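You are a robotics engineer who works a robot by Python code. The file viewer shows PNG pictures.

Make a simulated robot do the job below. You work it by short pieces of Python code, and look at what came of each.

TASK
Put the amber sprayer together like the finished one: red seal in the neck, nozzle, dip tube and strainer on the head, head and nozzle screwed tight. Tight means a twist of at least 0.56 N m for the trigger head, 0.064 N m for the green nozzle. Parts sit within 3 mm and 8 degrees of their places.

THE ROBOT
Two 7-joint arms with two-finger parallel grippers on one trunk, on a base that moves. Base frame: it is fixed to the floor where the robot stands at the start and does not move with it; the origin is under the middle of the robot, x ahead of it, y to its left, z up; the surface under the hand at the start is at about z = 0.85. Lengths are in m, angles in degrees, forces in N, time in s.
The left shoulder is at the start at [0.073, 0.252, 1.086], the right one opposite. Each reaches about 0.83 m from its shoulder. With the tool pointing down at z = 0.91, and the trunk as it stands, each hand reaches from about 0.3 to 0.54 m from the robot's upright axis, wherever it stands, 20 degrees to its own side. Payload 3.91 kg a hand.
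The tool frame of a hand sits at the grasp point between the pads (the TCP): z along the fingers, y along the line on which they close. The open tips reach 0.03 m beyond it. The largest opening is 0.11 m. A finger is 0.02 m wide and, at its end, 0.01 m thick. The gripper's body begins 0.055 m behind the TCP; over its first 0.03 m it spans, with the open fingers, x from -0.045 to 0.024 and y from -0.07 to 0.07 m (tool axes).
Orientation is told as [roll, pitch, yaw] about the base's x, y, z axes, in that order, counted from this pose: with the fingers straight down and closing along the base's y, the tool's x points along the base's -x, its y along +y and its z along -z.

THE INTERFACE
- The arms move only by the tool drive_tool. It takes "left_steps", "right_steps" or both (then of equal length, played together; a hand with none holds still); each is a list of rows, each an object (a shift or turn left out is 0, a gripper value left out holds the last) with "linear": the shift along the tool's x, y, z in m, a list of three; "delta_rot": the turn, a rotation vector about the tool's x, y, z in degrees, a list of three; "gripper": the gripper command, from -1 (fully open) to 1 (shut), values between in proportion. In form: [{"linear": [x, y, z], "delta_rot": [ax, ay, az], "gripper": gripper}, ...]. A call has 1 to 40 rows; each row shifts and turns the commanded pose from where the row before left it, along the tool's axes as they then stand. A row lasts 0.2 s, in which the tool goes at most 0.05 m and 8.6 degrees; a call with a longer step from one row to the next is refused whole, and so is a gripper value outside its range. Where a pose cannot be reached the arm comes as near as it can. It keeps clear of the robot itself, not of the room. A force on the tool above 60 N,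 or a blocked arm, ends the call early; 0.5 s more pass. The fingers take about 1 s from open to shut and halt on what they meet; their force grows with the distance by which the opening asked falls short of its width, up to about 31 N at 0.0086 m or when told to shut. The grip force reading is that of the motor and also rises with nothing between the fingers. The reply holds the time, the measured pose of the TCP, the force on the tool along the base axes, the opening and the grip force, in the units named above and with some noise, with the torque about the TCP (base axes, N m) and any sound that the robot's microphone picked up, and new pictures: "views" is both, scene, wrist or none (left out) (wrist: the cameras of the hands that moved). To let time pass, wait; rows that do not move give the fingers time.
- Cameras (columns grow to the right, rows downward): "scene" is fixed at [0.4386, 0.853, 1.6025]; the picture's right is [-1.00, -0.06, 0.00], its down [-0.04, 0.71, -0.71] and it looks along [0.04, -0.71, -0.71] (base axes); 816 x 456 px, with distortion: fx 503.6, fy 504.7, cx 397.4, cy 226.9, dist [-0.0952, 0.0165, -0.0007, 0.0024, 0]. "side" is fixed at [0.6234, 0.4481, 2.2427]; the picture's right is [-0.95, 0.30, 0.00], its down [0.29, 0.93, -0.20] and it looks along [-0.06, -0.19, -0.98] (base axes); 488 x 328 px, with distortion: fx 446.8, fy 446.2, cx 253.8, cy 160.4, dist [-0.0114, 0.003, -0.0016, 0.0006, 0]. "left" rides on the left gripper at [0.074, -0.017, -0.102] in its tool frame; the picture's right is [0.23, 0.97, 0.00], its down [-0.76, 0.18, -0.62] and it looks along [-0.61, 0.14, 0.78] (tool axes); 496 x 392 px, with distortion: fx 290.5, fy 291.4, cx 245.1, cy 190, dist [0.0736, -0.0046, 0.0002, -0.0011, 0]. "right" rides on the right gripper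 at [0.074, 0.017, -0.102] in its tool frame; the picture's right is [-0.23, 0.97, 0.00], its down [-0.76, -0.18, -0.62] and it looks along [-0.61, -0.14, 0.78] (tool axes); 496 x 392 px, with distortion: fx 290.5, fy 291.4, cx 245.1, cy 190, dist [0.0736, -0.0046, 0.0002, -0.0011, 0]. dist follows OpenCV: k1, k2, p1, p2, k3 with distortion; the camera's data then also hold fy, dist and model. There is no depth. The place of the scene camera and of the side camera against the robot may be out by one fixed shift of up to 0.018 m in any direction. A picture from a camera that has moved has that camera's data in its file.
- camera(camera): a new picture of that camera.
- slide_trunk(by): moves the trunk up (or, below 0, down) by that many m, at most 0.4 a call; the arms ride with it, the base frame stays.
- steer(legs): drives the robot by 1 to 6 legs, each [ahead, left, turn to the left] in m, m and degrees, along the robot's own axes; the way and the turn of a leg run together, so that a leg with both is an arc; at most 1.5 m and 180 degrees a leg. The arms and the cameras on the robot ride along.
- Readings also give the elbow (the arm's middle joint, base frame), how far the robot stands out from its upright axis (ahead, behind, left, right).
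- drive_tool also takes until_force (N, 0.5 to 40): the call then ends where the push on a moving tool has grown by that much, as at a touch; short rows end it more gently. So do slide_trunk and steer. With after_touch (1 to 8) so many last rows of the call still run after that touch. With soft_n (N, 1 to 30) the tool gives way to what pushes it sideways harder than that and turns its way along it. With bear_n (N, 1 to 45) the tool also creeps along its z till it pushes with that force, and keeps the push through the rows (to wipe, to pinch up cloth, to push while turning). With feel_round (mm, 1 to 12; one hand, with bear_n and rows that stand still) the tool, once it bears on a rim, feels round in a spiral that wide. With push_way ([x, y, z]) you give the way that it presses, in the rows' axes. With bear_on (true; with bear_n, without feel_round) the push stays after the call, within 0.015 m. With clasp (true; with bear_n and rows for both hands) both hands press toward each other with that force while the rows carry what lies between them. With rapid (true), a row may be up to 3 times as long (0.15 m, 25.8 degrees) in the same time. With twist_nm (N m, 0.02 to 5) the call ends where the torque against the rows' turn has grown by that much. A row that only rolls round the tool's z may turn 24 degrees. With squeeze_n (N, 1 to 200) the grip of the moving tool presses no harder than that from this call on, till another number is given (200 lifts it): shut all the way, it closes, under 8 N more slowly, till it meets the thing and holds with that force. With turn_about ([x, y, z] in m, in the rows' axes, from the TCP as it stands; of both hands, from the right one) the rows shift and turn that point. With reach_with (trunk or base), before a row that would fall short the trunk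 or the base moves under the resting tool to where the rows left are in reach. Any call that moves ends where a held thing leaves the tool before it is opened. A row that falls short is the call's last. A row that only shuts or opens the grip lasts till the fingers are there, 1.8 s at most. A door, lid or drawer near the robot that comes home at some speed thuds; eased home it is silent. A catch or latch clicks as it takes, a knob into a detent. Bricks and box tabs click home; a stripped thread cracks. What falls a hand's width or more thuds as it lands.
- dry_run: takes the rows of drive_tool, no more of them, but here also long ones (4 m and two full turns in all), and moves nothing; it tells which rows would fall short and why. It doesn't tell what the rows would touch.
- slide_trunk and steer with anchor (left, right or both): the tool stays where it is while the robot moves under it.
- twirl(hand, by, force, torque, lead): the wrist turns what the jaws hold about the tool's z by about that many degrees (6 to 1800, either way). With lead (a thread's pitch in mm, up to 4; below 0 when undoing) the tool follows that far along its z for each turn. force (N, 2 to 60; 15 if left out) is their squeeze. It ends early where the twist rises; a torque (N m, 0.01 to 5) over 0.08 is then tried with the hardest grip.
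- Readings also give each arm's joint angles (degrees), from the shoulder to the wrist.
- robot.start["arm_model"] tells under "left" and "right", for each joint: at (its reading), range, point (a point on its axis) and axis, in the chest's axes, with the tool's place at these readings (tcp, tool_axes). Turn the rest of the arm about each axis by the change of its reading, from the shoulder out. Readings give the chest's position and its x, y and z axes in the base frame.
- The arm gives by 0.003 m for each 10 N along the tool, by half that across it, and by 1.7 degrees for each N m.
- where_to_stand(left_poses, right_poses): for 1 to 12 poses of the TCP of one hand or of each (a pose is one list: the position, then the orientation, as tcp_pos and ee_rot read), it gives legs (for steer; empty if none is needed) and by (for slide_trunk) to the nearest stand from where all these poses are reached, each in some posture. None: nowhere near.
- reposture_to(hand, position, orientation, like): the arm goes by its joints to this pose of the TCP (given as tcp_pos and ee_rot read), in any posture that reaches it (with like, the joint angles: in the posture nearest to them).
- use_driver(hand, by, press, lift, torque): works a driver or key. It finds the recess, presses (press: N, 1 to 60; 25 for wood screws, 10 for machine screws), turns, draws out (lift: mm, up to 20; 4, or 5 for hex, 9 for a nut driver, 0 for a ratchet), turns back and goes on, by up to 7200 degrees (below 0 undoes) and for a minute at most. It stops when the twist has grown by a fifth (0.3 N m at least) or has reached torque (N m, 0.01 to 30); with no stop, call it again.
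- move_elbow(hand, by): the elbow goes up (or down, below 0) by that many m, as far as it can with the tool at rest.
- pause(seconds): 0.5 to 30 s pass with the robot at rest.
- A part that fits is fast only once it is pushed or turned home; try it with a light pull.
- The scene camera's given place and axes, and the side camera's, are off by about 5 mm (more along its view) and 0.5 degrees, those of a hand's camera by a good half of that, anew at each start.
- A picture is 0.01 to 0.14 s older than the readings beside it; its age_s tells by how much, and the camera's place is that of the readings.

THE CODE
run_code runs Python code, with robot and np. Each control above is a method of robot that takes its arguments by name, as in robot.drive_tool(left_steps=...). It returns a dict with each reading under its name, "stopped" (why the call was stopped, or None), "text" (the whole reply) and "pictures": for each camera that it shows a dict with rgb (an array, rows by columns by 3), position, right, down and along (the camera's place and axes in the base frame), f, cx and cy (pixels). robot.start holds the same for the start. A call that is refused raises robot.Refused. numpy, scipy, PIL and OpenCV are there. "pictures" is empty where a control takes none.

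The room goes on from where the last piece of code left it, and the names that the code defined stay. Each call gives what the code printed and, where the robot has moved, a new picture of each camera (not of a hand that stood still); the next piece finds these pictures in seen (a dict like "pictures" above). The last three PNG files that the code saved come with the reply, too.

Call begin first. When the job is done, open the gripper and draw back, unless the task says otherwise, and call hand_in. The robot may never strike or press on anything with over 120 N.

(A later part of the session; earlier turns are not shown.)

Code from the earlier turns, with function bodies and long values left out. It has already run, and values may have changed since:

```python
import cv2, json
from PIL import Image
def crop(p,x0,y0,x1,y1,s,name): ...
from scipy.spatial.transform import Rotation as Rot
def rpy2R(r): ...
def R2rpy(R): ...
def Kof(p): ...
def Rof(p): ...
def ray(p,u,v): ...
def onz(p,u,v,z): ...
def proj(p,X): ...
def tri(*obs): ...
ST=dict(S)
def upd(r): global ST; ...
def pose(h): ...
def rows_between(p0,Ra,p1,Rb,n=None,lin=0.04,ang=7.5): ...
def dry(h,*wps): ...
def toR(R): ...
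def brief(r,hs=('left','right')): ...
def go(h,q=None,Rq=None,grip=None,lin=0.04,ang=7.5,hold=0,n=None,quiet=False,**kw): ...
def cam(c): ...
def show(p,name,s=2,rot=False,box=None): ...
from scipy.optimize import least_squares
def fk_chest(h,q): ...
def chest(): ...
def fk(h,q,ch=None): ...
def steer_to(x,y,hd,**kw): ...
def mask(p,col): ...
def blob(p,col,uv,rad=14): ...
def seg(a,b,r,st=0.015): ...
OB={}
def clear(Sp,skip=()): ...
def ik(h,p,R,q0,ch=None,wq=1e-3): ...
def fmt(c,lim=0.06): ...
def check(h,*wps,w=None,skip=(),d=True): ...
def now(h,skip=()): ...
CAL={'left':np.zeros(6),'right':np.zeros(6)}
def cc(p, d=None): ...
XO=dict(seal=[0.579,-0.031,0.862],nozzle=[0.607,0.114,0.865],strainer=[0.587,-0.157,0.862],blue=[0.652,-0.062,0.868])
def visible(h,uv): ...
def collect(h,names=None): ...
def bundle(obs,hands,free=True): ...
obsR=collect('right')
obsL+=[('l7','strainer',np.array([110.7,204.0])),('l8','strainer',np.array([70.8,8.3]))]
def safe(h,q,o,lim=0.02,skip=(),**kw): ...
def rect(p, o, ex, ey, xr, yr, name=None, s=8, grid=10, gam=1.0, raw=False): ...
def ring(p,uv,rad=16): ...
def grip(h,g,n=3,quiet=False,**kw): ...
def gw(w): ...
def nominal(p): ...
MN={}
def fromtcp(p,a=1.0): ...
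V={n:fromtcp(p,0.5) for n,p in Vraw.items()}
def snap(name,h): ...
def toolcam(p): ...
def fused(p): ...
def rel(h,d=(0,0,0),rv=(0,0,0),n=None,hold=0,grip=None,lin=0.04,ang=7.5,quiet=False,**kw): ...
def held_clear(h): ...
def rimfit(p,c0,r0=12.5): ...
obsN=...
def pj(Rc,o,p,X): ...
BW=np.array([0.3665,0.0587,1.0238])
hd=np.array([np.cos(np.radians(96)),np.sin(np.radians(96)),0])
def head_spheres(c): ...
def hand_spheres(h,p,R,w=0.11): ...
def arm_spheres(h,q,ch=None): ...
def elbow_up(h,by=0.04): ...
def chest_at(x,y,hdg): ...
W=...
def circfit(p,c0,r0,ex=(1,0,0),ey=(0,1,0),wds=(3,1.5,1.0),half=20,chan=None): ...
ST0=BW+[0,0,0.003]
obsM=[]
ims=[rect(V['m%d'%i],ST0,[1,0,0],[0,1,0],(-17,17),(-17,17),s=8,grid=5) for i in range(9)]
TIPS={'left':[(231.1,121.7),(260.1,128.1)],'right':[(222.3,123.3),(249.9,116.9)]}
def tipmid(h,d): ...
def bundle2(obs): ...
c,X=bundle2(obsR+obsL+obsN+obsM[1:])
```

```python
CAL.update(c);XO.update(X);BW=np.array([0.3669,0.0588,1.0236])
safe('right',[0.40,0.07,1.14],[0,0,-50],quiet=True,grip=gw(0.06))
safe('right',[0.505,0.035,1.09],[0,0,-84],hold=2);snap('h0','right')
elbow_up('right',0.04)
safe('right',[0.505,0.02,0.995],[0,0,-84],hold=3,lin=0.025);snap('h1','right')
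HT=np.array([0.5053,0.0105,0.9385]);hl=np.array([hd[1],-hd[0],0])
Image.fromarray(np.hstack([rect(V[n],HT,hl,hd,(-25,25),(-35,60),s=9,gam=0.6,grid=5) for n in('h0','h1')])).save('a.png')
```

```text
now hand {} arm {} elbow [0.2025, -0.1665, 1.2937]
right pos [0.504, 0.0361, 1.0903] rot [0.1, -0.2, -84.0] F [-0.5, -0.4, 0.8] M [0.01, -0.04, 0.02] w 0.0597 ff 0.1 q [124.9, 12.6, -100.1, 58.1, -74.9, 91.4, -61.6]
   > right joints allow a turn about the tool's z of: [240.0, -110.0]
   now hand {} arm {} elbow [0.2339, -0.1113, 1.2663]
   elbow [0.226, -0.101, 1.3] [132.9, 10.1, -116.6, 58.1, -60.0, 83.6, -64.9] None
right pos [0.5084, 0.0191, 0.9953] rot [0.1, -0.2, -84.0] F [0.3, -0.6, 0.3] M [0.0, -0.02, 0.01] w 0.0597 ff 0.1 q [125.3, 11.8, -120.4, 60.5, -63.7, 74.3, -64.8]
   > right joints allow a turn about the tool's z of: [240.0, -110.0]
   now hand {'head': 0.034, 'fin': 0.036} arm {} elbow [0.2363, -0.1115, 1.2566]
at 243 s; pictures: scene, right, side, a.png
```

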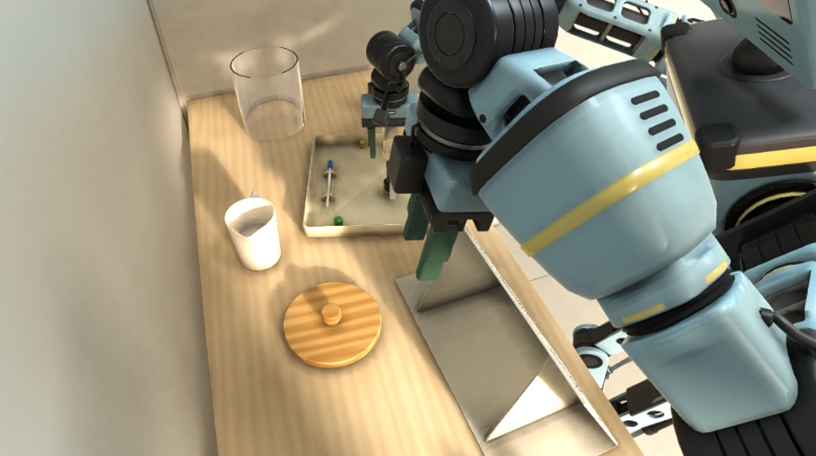

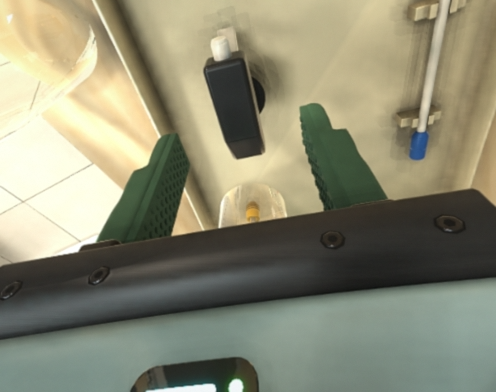

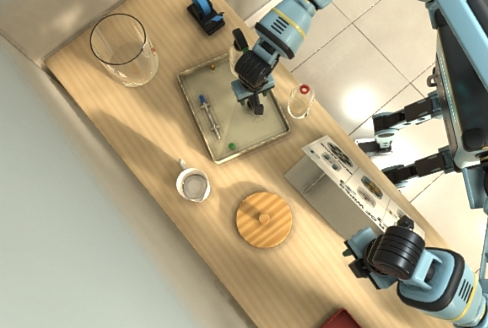

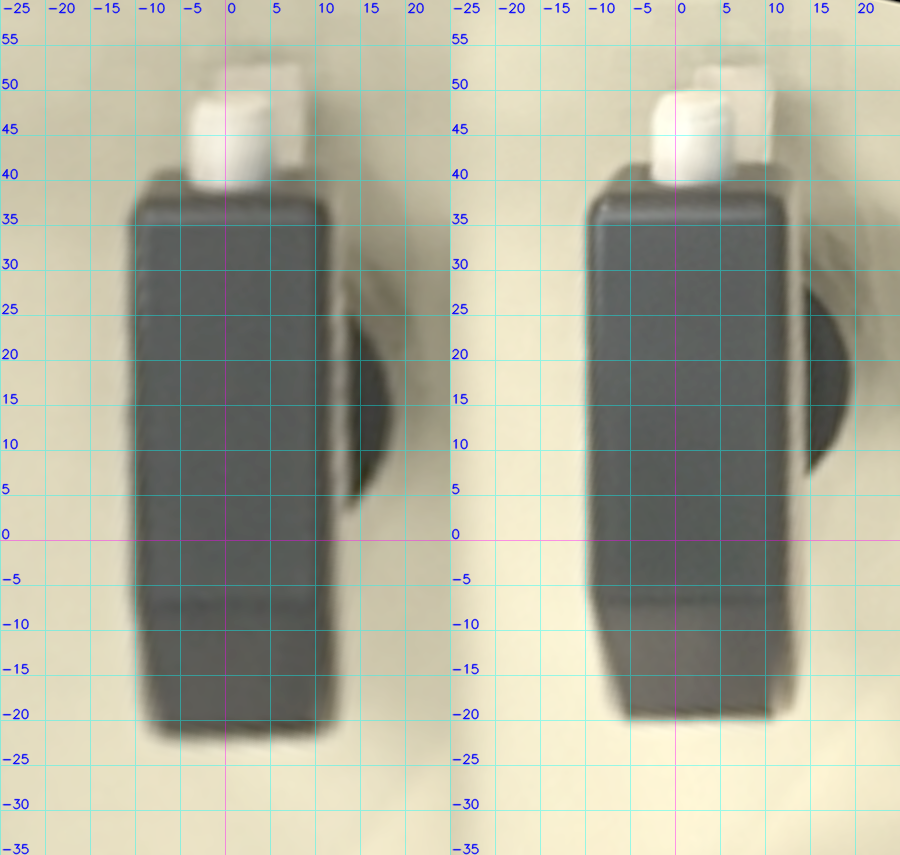

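```python
HT=HT+hl*0.001
pf,Rf=fused(V['h1']);print(pf,R2rpy(Rf))
elbow_up('right',0.02)
d=HT-pf;d[2]=0.975-pf[2]
rel('right',d,lin=0.015,grip=gw(0.045))
rel('right',[0,0,0.938-0.975],lin=0.012,until_force=3,hold=2);now('right')
snap('h2','right');print(fused(V['h2'])[0],HT)
Image.fromarray(np.hstack([rect(V['h2'],HT,hl,hd,(-30,30),(-35,60),s=9,gam=0.6,grid=5),rect(toolcam(V['h2']),[0,0,0],[0,-1,0],[1,0,0],(-30,30),(-35,60),s=9,gam=0.6,grid=5)])).save('a.png')
```

```text
[0.5087 0.02   0.9958] [  0.0356  -0.1393 -83.9728]
   elbow [0.2349, -0.1032, 1.2732] [129.0, 9.1, -129.4, 60.5, -54.8, 69.9, -67.5] None
right pos [0.5032, 0.0106, 0.974] rot [0.2, -0.2, -84.0] F [0.6, -0.7, -1.1] M [0.03, 0.01, 0.02] w 0.0452 ff 0.0 q [127.7, 11.2, -128.2, 62.6, -57.9, 68.7, -66.4]
   > right joints allow a turn about the tool's z of: [240.0, -110.0]
right pos [0.5046, 0.0102, 0.936] rot [0.1, -0.2, -84.0] F [0.4, 0.1, 0.9] M [-0.02, 0.0, 0.03] w 0.0452 ff 0.1 q [122.0, 11.2, -126.2, 60.8, -62.3, 67.0, -65.8]
   > right joints allow a turn about the tool's z of: [240.0, -110.0]
   now hand {'head': 0.007, 'fin': 0.034, 'bottle': 0.045, 'table': 0.056} arm {'fin': 0.036} elbow [0.2439, -0.1142, 1.2349]
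[0.5052 0.0106 0.9365] [0.5063 0.0106 0.9385]
at 247 s; pictures: scene, right, side, a.png
```

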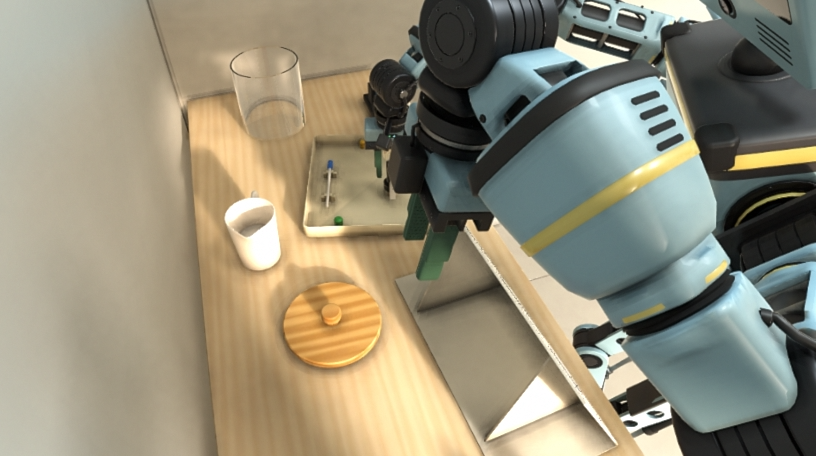

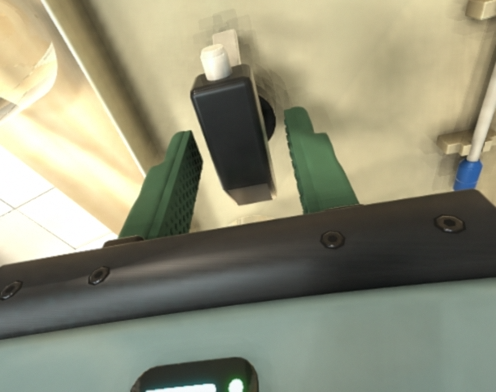

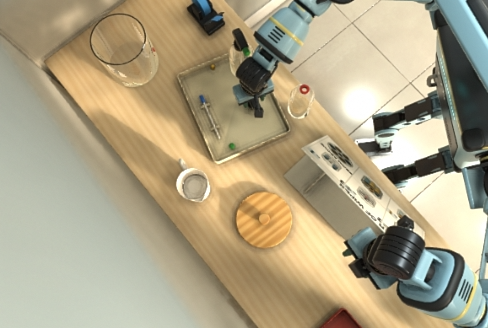

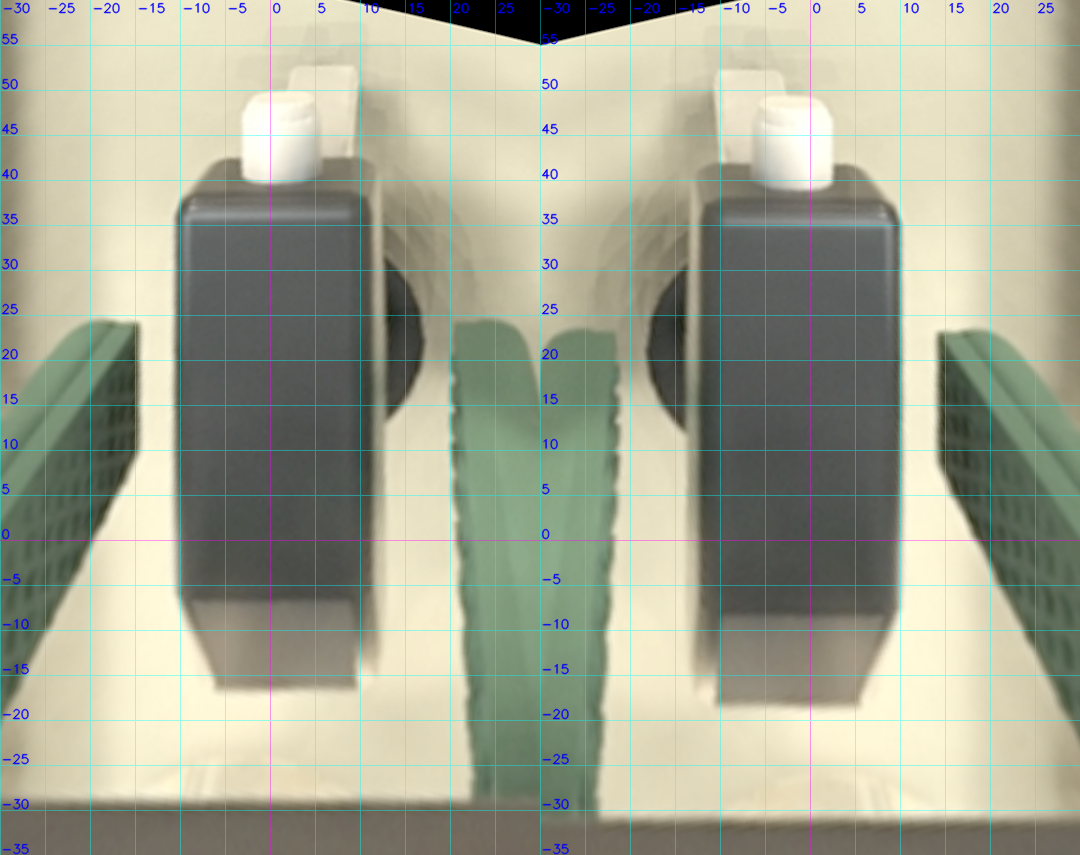

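```python
rel('right',[0.001,0.0005,0.0],n=1,quiet=True)
grip('right',gw(0.028),1,True)
grip('right',1,3,squeeze_n=200)
snap('h3','right');print(fused(V['h3'])[0])
r=rel('right',[0,0,0.035],lin=0.004,until_force=6,hold=3);now('right',('head',))
snap('h4','right')
Image.fromarray(np.hstack([rect(toolcam(V[n]),[0,0,-0.002],[0,1,0],[1,0,0],(-30,30),(-35,60),s=9,gam=0.6,grid=5) for n in('h3','h4')])).save('a.png')
```

```text
right pos [0.5044, 0.0101, 0.9362] rot [0.1, -0.2, -84.0] F [0.4, 0.4, 0.0] M [0.03, 0.02, 0.0] w 0.0232 ff 31.2 q [121.9, 11.0, -126.1, 60.4, -62.2, 67.1, -65.9]
   > right joints allow a turn about the tool's z of: [240.0, -110.0]
[0.5058 0.0109 0.9369]
right pos [0.5049, 0.0102, 0.9721] rot [0.1, -0.2, -84.0] F [0.4, -1.4, 0.5] M [0.02, 0.0, -0.01] w 0.0232 ff 31.0 q [125.0, 11.8, -124.7, 61.3, -61.4, 70.3, -65.9]
   > right joints allow a turn about the tool's z of: [240.0, -110.0]
   now hand {'fin': 0.027} arm {'fin': 0.059} elbow [0.2378, -0.1166, 1.2507]
at 252 s; pictures: scene, right, side, a.png
```

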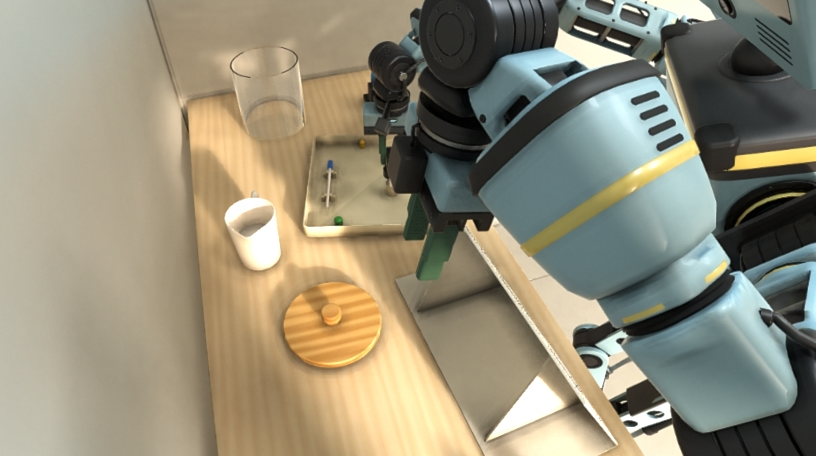

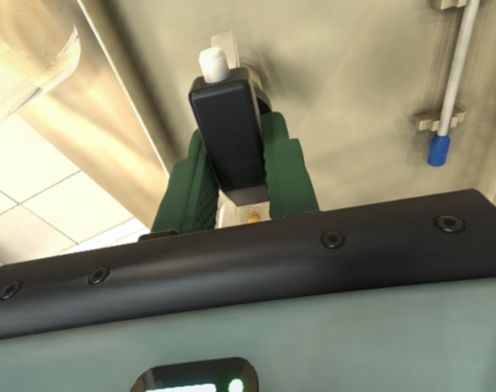

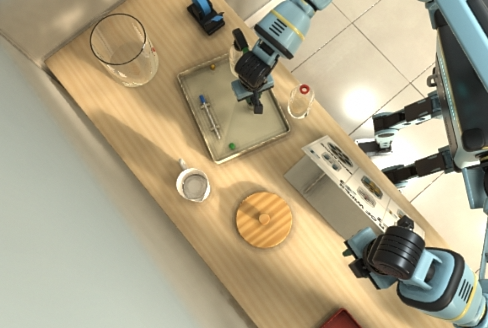

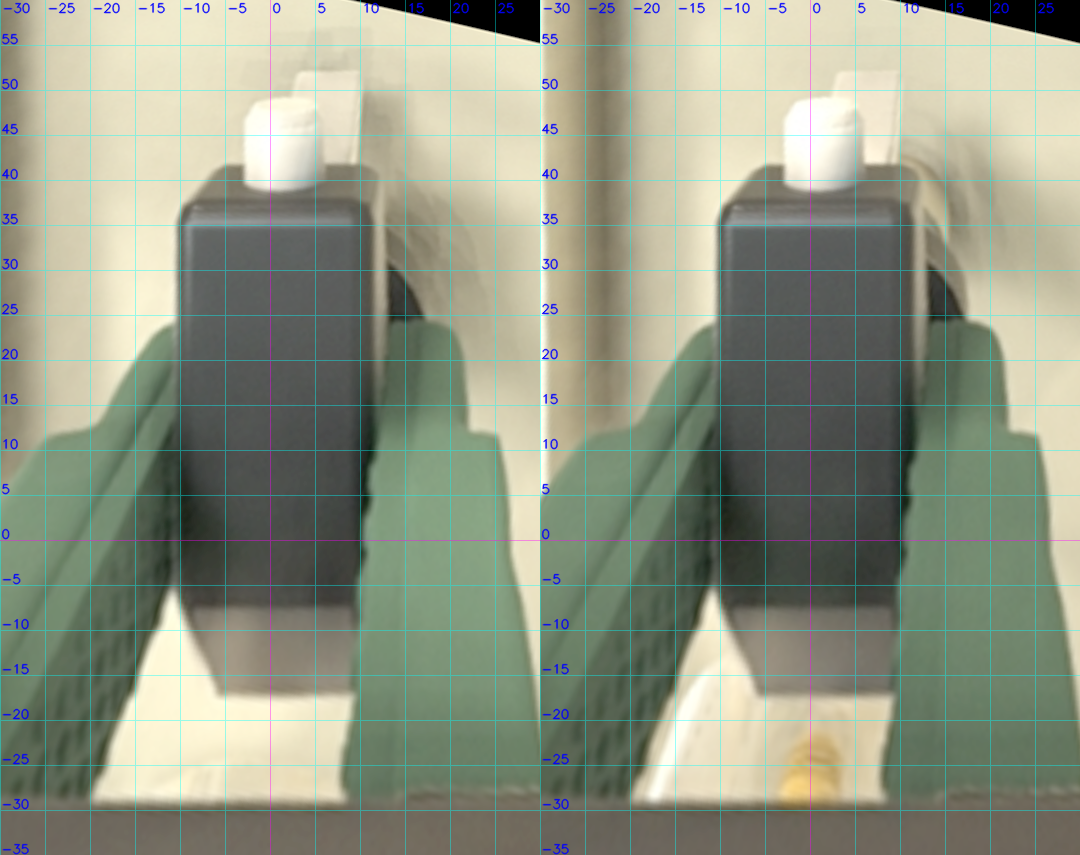

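```python
OB['head']=np.array([[0.506,0.0106,0.87,0.016]])
safe('right',[0.505,0.03,1.06],[0,0,-84],lin=0.02,quiet=True)
safe('right',[0.46,0.09,1.25],[0,0,-84])
r=steer_to(-0.02,-0.02,0);now('left');now('right')
```

```text
now hand {} arm {} elbow [0.2308, -0.107, 1.2918]
right pos [0.4596, 0.0915, 1.249] rot [0.1, 0.0, -83.8] F [0.9, -1.3, -0.5] M [-0.03, 0.01, 0.01] w 0.0232 ff 30.7 q [147.6, 4.2, -113.1, 52.7, -49.9, 98.1, -62.3]
   > right joints allow a turn about the tool's z of: [240.0, -110.0]
   now hand {} arm {} elbow [0.1959, -0.0581, 1.3775]
t: 259.1
left_tcp_pos: [0.4362, 0.3562, 1.2677]
left_ee_rot: [0.2, -10.1, 26.5]
left_force: [0.1, 0.4, 0.0]
left_moment: [-0.01, -0.02, 0.03]
left_grip_width: 0.0404
left_finger_force: 0.1
left_joint angles: [148.4, 58.6, -92.6, 95.5, -76.6, 112.8, -115.7]
left_elbow: [0.1888, 0.498, 1.306]
right_tcp_pos: [0.5375, -0.076, 1.249]
right_ee_rot: [0.0, 0.0, -73.8]
right_force: [-0.1, 0.3, -0.4]
right_moment: [0.0, 0.0, 0.0]
right_grip_width: 0.0232
right_finger_force: 31.5
right_joint angles: [147.6, 4.2, -113.1, 52.7, -49.9, 98.1, -62.3]
right_elbow: [0.3068, -0.2666, 1.3755]
trunk travel left (down, up): [-0.446, 0.068]
robot x, y, heading: [-0.0202, -0.0216, -0.1]
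stands out: [0.618, 0.28, 0.589, 0.329]
chest position: [0.0095, -0.0194, 1.1971]
chest axes: [[0.9327, 0.0004, -0.3606], [-0.0004, 1.0, -0.0002], [0.3606, 0.0003, 0.9327]]
   now hand {} arm {} elbow [0.1888, 0.498, 1.306]
   now hand {} arm {} elbow [0.3068, -0.2666, 1.3755]
at 259 s; pictures: scene, right, left, side
```

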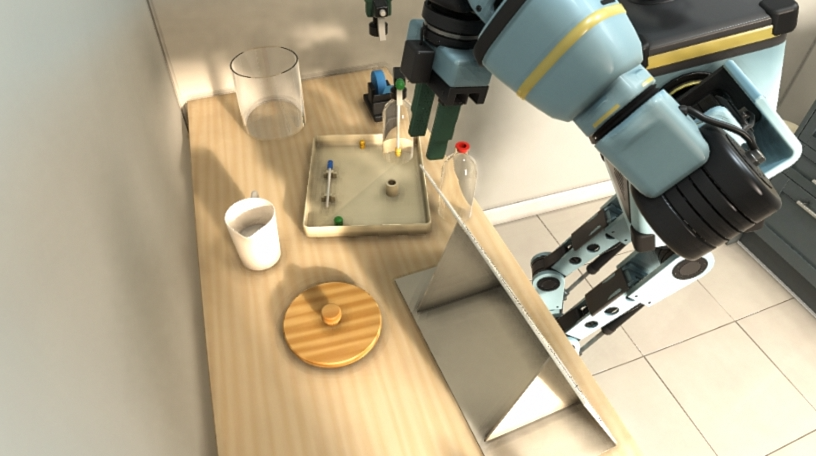

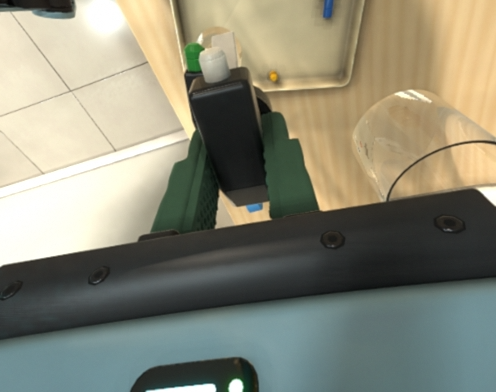

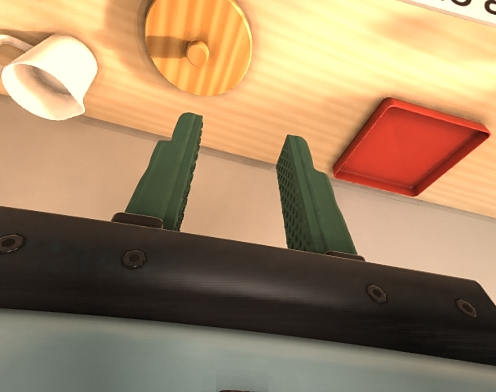

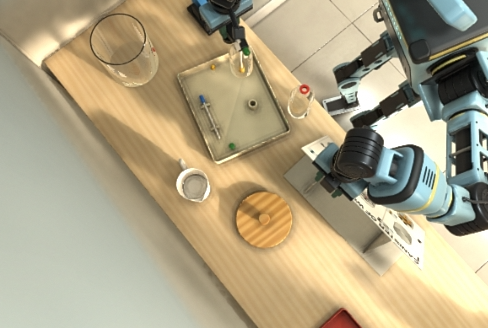

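```python
def Rx(a): return Rot.from_euler('x',a,degrees=True).as_matrix()
def Ry(a): return Rot.from_euler('y',a,degrees=True).as_matrix()
def Rz(a): return Rot.from_euler('z',a,degrees=True).as_matrix()
Rr=lambda a:Rx(a)@rpy2R([0,0,-90])
Rl=lambda b,yaw:Rx(-b)@rpy2R([0,0,yaw])
check('right',([0.5,-0.09,1.26],Rr(45)),([0.48,-0.10,1.28],Rr(90)))
check('left',([0.46,0.22,1.28],Rl(45,30)),([0.48,0.10,1.28],Rl(90,30)),([0.48,0.04,1.28],Rl(90,90)),([0.48,0.04,1.28],Rl(90,180)))
```

```text
to [ 0.5  -0.09  1.26] hand {} arm {} q [ 143.   34. -102.   84.  -34.   65.  -46.] err 0.0 0.0 elbow [ 0.28 -0.43  1.34]
  to [ 0.48 -0.1   1.28] hand {} arm {} q [119.  49. -85.  99.  -5.  40. -75.] err 0.0 0.0 elbow [ 0.27 -0.5   1.22]
  dry: every row is in reach
  to [0.46 0.22 1.28] hand {} arm {} q [ 134.   56.  -83.   88.  -42.   86. -107.] err 0.0 0.0 elbow [0.22 0.49 1.28]
  to [0.48 0.1  1.28] hand {} arm {'card': 0.009} q [ 107.   52.  -69.   98.  -17.   47. -125.] err 0.0 0.0 elbow [0.25 0.48 1.19]
  to [0.48 0.04 1.28] hand {} arm {'card': 0.014} q [120.  47. -86.  99.  -4.  38. -75.] err 0.0 0.0 elbow [0.27 0.45 1.23]
  to [0.48 0.04 1.28] hand {} arm {'card': 0.05} q [ 136.   45. -108.   99.   20.   39.   -4.] err 0.0 0.0 elbow [0.26 0.45 1.29]
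  dry: every row is in reach
at 259 s; pictures: scene, side
```

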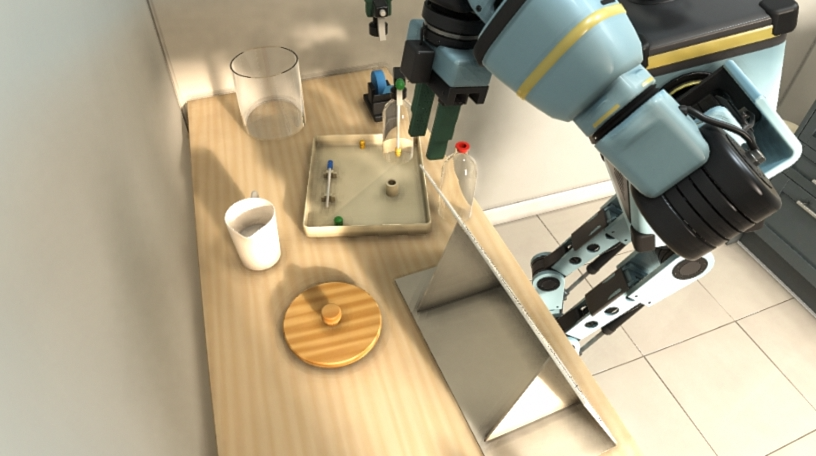

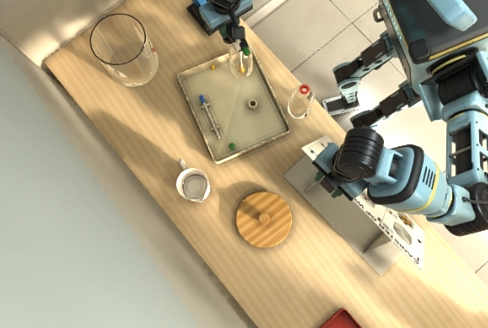

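```python
PR=np.array([0.48,-0.09,1.29])
check('right',([0.5,-0.09,1.26],Rr(45)),(PR,Rr(90)),(PR,Rr(125)))
zr=Rr(125)[:,2]
check('left',([0.46,0.22,1.36],Rl(45,30)),(PR+zr*0.2,Rl(55,30)),(PR+zr*0.13,Rl(55,90)),(PR+zr*0.13,Rl(55,180)))
```

```text
to [ 0.5  -0.09  1.26] hand {} arm {} q [ 143.   34. -102.   84.  -34.   65.  -46.] err 0.0 0.0 elbow [ 0.28 -0.43  1.34]
  to [ 0.48 -0.09  1.29] hand {} arm {} q [118.  48. -82.  99.  -8.  40. -71.] err 0.0 0.0 elbow [ 0.27 -0.5   1.22]
  to [ 0.48 -0.09  1.29] hand {} arm {} q [  84.   38.  -54.  101.   13.   35. -103.] err 0.0 0.0 elbow [ 0.28 -0.46  1.08]
  dry: every row is in reach
  to [0.46 0.22 1.36] hand {} arm {} q [ 141.   49.  -80.   76.  -40.   95. -104.] err 0.0 0.0 elbow [0.24 0.46 1.31]
  to [0.48   0.0738 1.4047] hand {} arm {} q [140.  33. -78.  71. -37.  80. -97.] err 0.0 0.0 elbow [0.28 0.39 1.34]
  to [0.48   0.0165 1.3646] hand {} arm {} q [145.  30. -93.  77. -30.  66. -40.] err 0.0 0.0 elbow [0.28 0.38 1.36]
  to [0.48   0.0165 1.3646] hand {} arm {} q [ 157.   28. -113.   77.  -10.   62.   38.] err 0.0 0.0 elbow [0.25 0.36 1.4 ]
  dry: every row is in reach
at 259 s; pictures: scene, side
```

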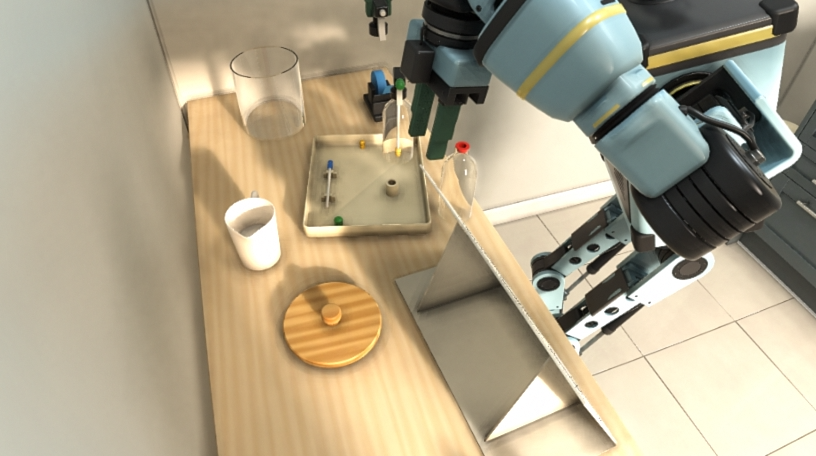

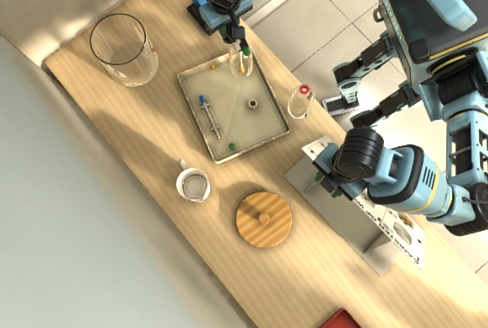

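```python
PR=np.array([0.48,-0.08,1.27]);zr=Rr(120)[:,2]
safe('right',[0.5,-0.09,1.26],Rr(45),quiet=True);safe('right',PR,Rr(90),quiet=True);safe('right',PR,Rr(120),hold=2)
safe('left',[0.46,0.22,1.35],Rl(45,30),quiet=True,grip=-1);safe('left',PR+zr*0.2,Rl(60,30),quiet=True)
def snap2(name):
    snap(name+'L','left');snap(name+'R','right')
def inright(name,src='L'):
    # the left camera's picture, expressed in the right tool's frame (or the other way round)
    a,b=V[name+src],V[name+('R' if src=='L' else 'L')];p,R=fused(b);q=cc(a);o=dict(q);o.pop('hand')
    o['position']=R.T@(q['position']-p)
    for k in('right','down','along'): o[k]=R.T@q[k]
    return o
for i,yaw in enumerate((0,90,180)):
    safe('left',PR+zr*0.125,Rl(60,yaw),hold=3,quiet=True);snap2('u%d'%i)
Image.fromarray(np.hstack([rect(inright('u%d'%i),[0,0,0.065],[0,1,0],[1,0,0],(-25,25),(-35,55),s=8,gam=0.5,grid=5) for i in range(3)])).save('a.png')
```

```text
now hand {} arm {} elbow [0.2802, -0.436, 1.3318]
   now hand {} arm {} elbow [0.2796, -0.4919, 1.2001]
right pos [0.4819, -0.0807, 1.27] rot [179.6, 60.2, 89.7] F [0.3, -0.3, 0.2] M [-0.02, 0.01, 0.01] w 0.0232 ff 31.0 q [83.6, 38.2, -53.5, 101.1, 3.2, 35.0, -95.5]
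   > right joints allow a turn about the tool's z of: [310.0, -130.0]
   now hand {} arm {} elbow [0.2858, -0.457, 1.0758]
   now hand {} arm {} elbow [0.2338, 0.464, 1.3054]
   now hand {} arm {} elbow [0.279, 0.4253, 1.3045]
   now hand {} arm {} elbow [0.306, 0.3983, 1.2867]
   now hand {} arm {} elbow [0.2788, 0.4037, 1.3303]
   now hand {} arm {} elbow [0.2519, 0.3941, 1.3807]
at 275 s; pictures: scene, right, left, side, a.png
```

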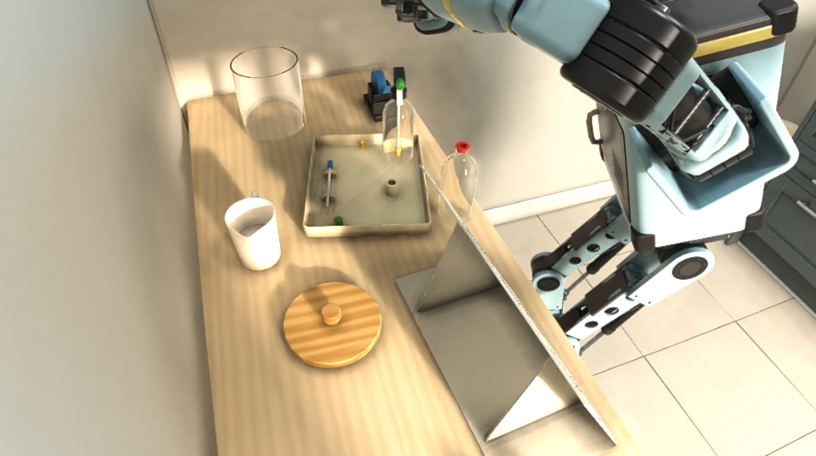

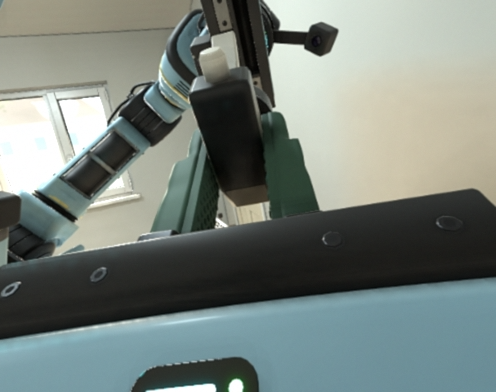

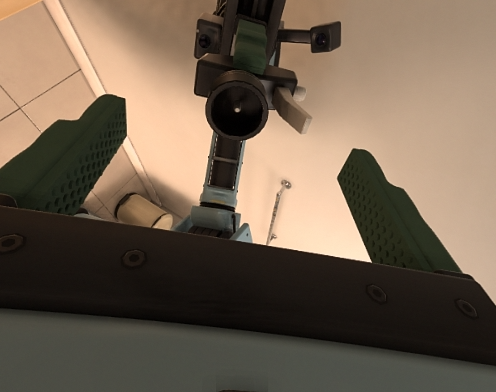

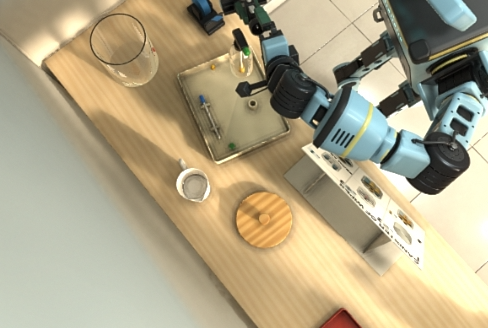

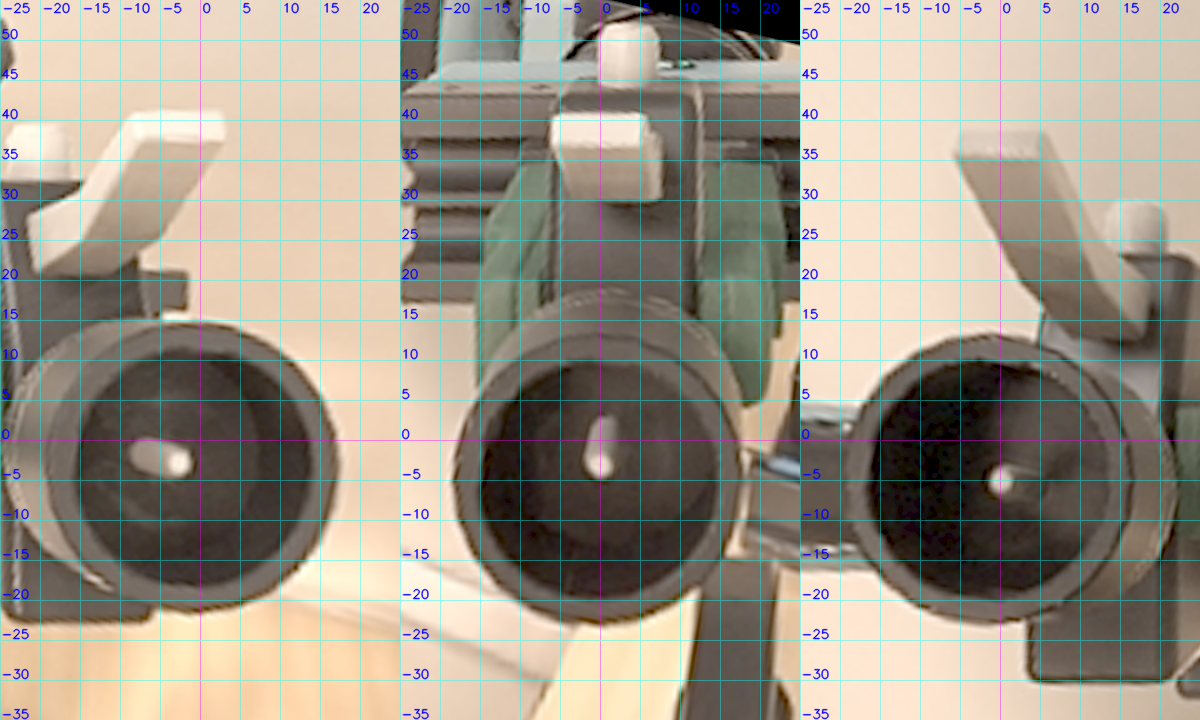

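```python
Image.fromarray(np.hstack([rect(toolcam(V[n]),[0,0,-0.002],[0,1,0],[1,0,0],(-25,25),(-25,55),s=8,gam=0.6,grid=5) for n in('h4','u2R')])).save('a.png')
for i in range(3):
    X,rr,e,k=circfit(inright('u%d'%i),[-0.004,0,0.065],17.8,half=28,wds=(2.2,1.2,0.8));print(X*1000,rr,e,k)
safe('left',PR+zr*0.2,Rl(60,150),quiet=True)
Rs=Rr(90)@Rz(0)
W=[(PR,Rr(100)),(PR,Rr(100)@Rz(90))]
check('right',*W)
check('right',(PR,Rr(100)),(PR,Rr(100)@Rz(-90)))
```

```text
[-3.435  -1.0155 65.    ] 18.396421364564087 0.09398514412623982 71
[-4.9578 -0.2575 65.    ] 18.327297394675295 0.09425493878392821 68
[-4.8837 -1.5347 65.    ] 18.28710603218256 0.09881494281192182 60
   now hand {} arm {} elbow [0.2435, 0.4281, 1.3624]
  to [ 0.48 -0.08  1.27] hand {} arm {} q [102.  46. -70. 101.  -7.  36. -78.] err 0.0 0.0 elbow [ 0.28 -0.49  1.16]
  to [ 0.48 -0.08  1.27] hand {} arm {} q [118.  48. -91. 101.  18.  37.  -9.] err 0.0 0.0 elbow [ 0.27 -0.5   1.22]
  dry: every row is in reach
  to [ 0.48 -0.08  1.27] hand {} arm {} q [102.  46. -70. 101.  -7.  36. -78.] err 0.0 0.0 elbow [ 0.28 -0.49  1.16]
  to [ 0.48 -0.08  1.27] hand {} arm {} q [  87.   38.  -47.  101.  -35.   41. -146.] err 0.0 0.0 elbow [ 0.29 -0.46  1.09]
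  dry: every row is in reach
at 276 s; pictures: scene, left, side, a.png
```

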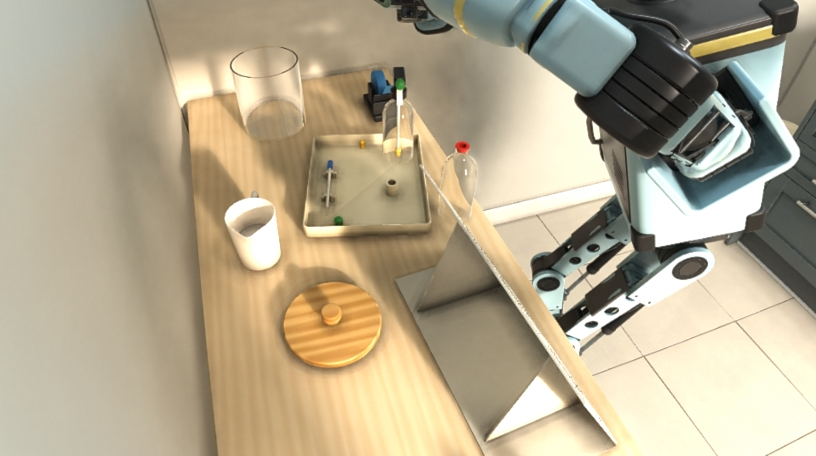

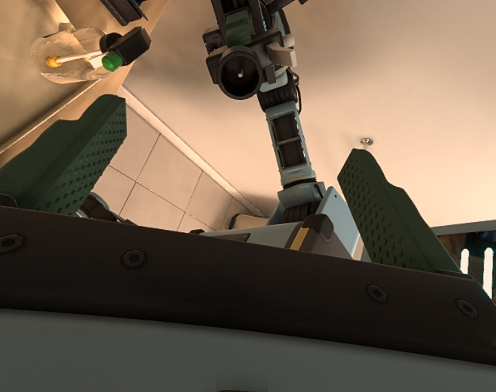

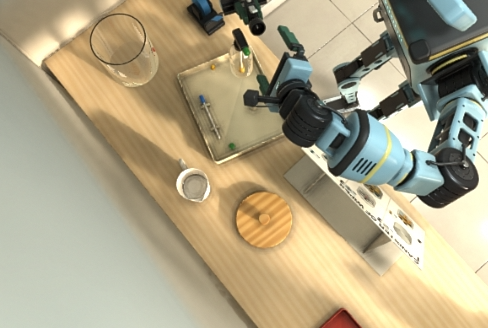

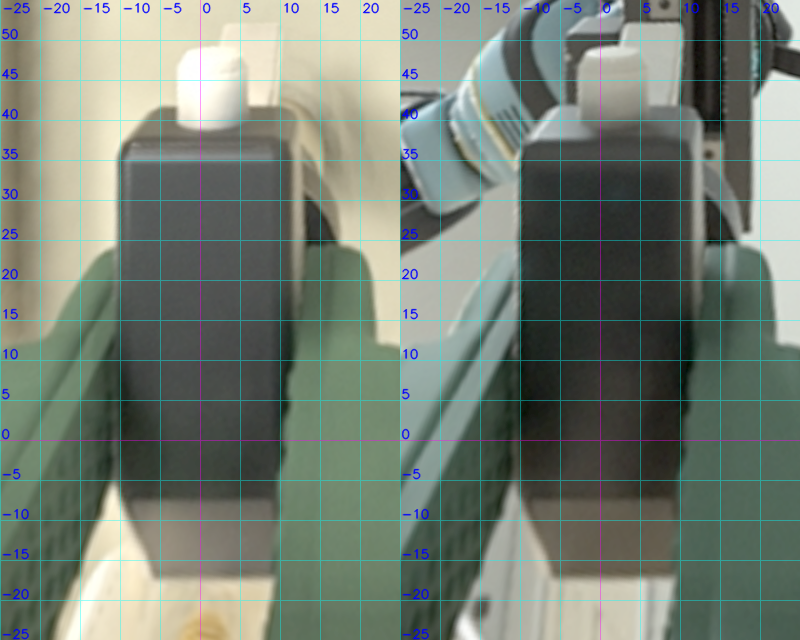

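```python
def look(target,dirn,dist,Rt0,row=125):
    # pose of the left tool (near orientation Rt0) that sees target along dirn at image point (245,row)
    t=toolcam(V['left_12']);o,d=ray(t,245,row);a=Rt0@d;dirn=np.array(dirn)/np.linalg.norm(dirn)
    ax=np.cross(a,dirn);Rt=Rot.from_rotvec(ax/np.linalg.norm(ax)*np.arctan2(np.linalg.norm(ax),a@dirn)).as_matrix()@Rt0
    return np.array(target)-dirn*dist-Rt@o,Rt
safe('left',[0.47,0.2,1.38],Rl(50,120),quiet=True)
PV=np.array([0.48,-0.07,1.24]);RV=Rr(50)@Rz(90)
check('right',(PR,Rr(80)),(PV,RV))
tg=PV+RV@[0.01,0,0.03];n_=RV[:,1]*np.sign(RV[2,1]);print(RV,n_)
LW=[look(tg,-n_,0.205,Rl(40,yaw),row=100) for yaw in(90,180)]
check('left',*LW)
```

```text
now hand {} arm {} elbow [0.2223, 0.452, 1.3545]
  to [ 0.48 -0.08  1.27] hand {} arm {} q [121.  46. -84.  98. -21.  42. -60.] err 0.0 0.0 elbow [ 0.28 -0.49  1.23]
  to [ 0.48 -0.07  1.24] hand {} arm {} q [ 155.   32. -123.   92.  -12.   51.   30.] err 0.0 0.0 elbow [ 0.26 -0.43  1.38]
  dry: every row is in reach
[[ 1.      0.      0.    ]
 [ 0.     -0.6428  0.766 ]
 [ 0.     -0.766  -0.6428]] [-0.      0.6428  0.766 ]
  to [0.485  0.0324 1.2663] hand {} arm {} q [137.  41. -96.  96. -33.  47. -45.] err 0.0 0.0 elbow [0.27 0.43 1.3 ]
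  to [0.4585 0.0044 1.2898] hand {} arm {} q [ 170.   25. -122.  101.  -41.   44.   65.] err 0.0 0.0 elbow [0.2  0.35 1.45]
  dry: every row is in reach
at 278 s; pictures: scene, left, side
```

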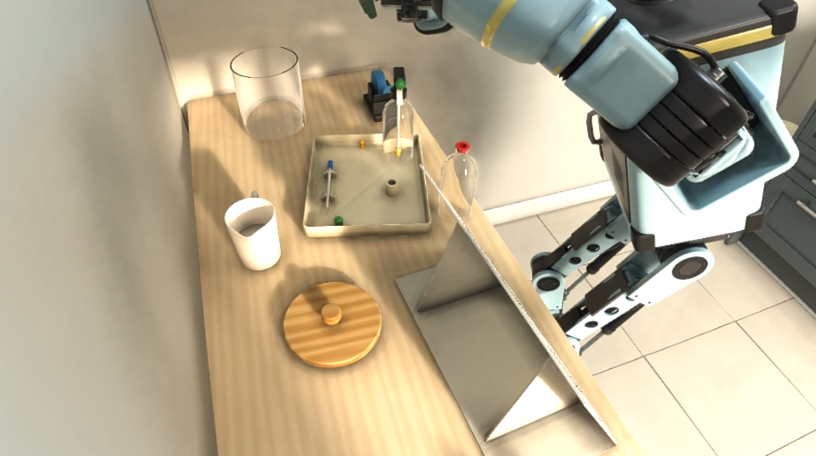

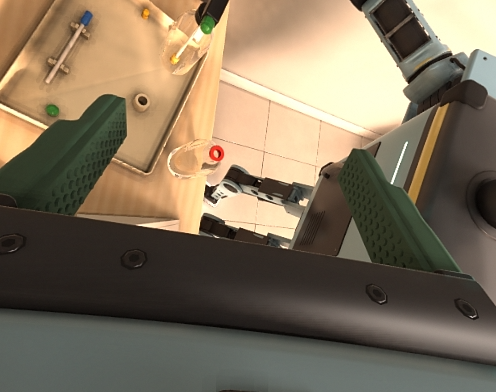

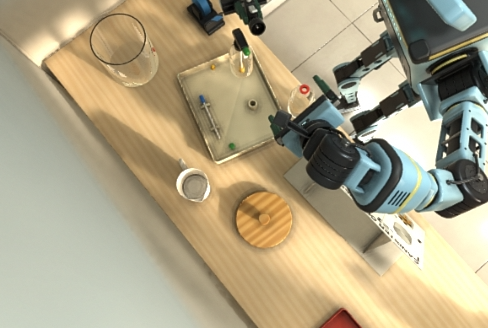

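```python
HELD={'left':np.zeros((0,4)),'right':np.array(seg([-0.003,0,0.054],[-0.003,0,0.056],0.02)+seg([-0.02,0,0.018],[0.025,0,0.012],0.016,0.006)+seg([0.03,0,0.01],[0.048,0,0.01],0.007,0.004)+seg([0.028,0,0.025],[0.038,0,0.06],0.008,0.006))}
def allsph(h,p,R,w=None,held=True):
    a=hand_spheres(h,p,R,ST[h+'_grip_width'] if w is None else w);b=HELD[h]
    return np.vstack([a,np.c_[b[:,:3]@R.T+p,b[:,3]]]) if held else a
def hh(h,*wps,w=None,other=None,held=True):
    o='right' if h=='left' else 'left';B=allsph(o,*(other or pose(o)));p,R=pose(h);out=[]
    for p1,R1 in wps:
        p1=np.array(p1,float);R1=toR(R1);rv=Rot.from_matrix(R.T@R1).as_rotvec();m=9
        for t in np.linspace(0,1,12):
            A=allsph(h,p+(p1-p)*t,R@Rot.from_rotvec(rv*t).as_matrix(),w,held)
            m=min(m,(np.linalg.norm(A[:,None,:3]-B[None,:,:3],axis=2)-A[:,None,3]-B[None,:,3]).min())
        out.append(round(float(m),3));p,R=p1,R1
    return out
safe('right',PR,Rr(80),quiet=True);safe('right',PV,RV,hold=2)
m=hh('left',*LW);print(m)
if min(m)>0.015:
    for i,(q,R) in enumerate(LW):
        safe('left',q,R,hold=3,quiet=True);snap2('v%d'%i)
    Image.fromarray(np.hstack([rect(inright('v%d'%i),[0,0,0],[-1,0,0],[0,0,-1],(-55,40),(-75,20),s=7,gam=0.55,grid=5) for i in range(2)])).save('a.png')
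    for i in range(2): print(inright('v%d'%i)['position'])
```

```text
now hand {} arm {} elbow [0.2777, -0.4901, 1.244]
right pos [0.4801, -0.0692, 1.2415] rot [-49.8, 0.0, 179.9] F [0.2, -0.3, -0.4] M [-0.02, -0.02, 0.02] w 0.0232 ff 31.4 q [152.2, 33.2, -118.9, 92.5, -17.2, 51.1, 33.8]
   > right joints allow a turn about the tool's z of: [160.0, -230.0]
   now hand {} arm {} elbow [0.2611, -0.4317, 1.3692]
[0.049, 0.015]
at 283 s; pictures: scene, right, side
```

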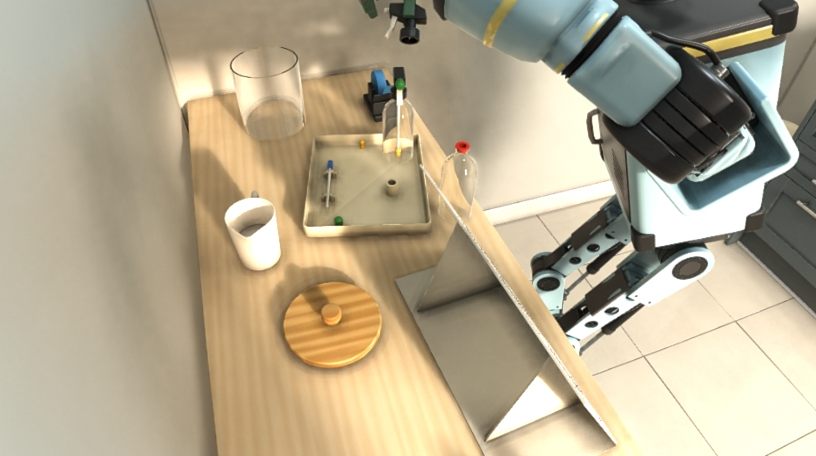

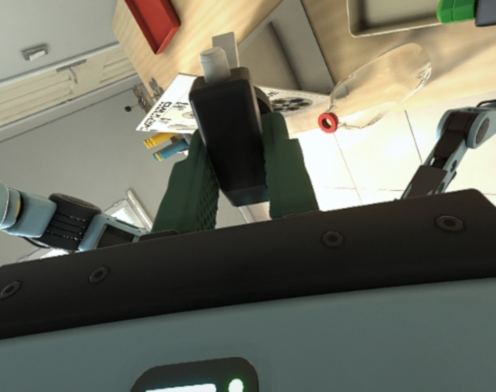

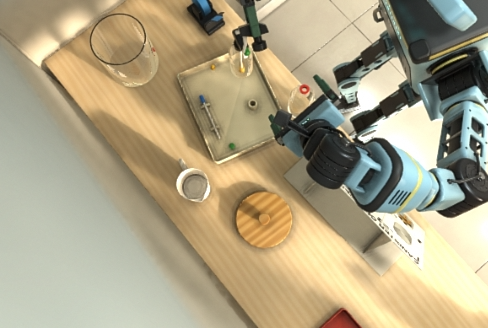

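```python
LW=[look(tg,-n_,0.195,Rl(40,90),row=105),look(tg,-n_,0.21,Rl(40,130),row=95)]
m=hh('left',*LW);print(m)
assert min(m)>0.02
for i,(q,R) in enumerate(LW):
    safe('left',q,R,hold=3,quiet=True);snap2('v%d'%i)
Image.fromarray(np.hstack([rect(inright('v%d'%i),[0,0,0],[-1,0,0],[0,0,-1],(-55,40),(-75,20),s=7,gam=0.55,grid=5) for i in range(2)])).save('a.png')
for i in range(2): print(inright('v%d'%i)['position'])
```

```text
[0.041, 0.041]
   now hand {} arm {} elbow [0.2729, 0.4288, 1.3011]
   now hand {} arm {} elbow [0.2304, 0.4223, 1.3767]
[ 0.0102 -0.1945  0.0285]
[ 0.0099 -0.2099  0.031 ]
at 287 s; pictures: scene, left, side, a.png
```

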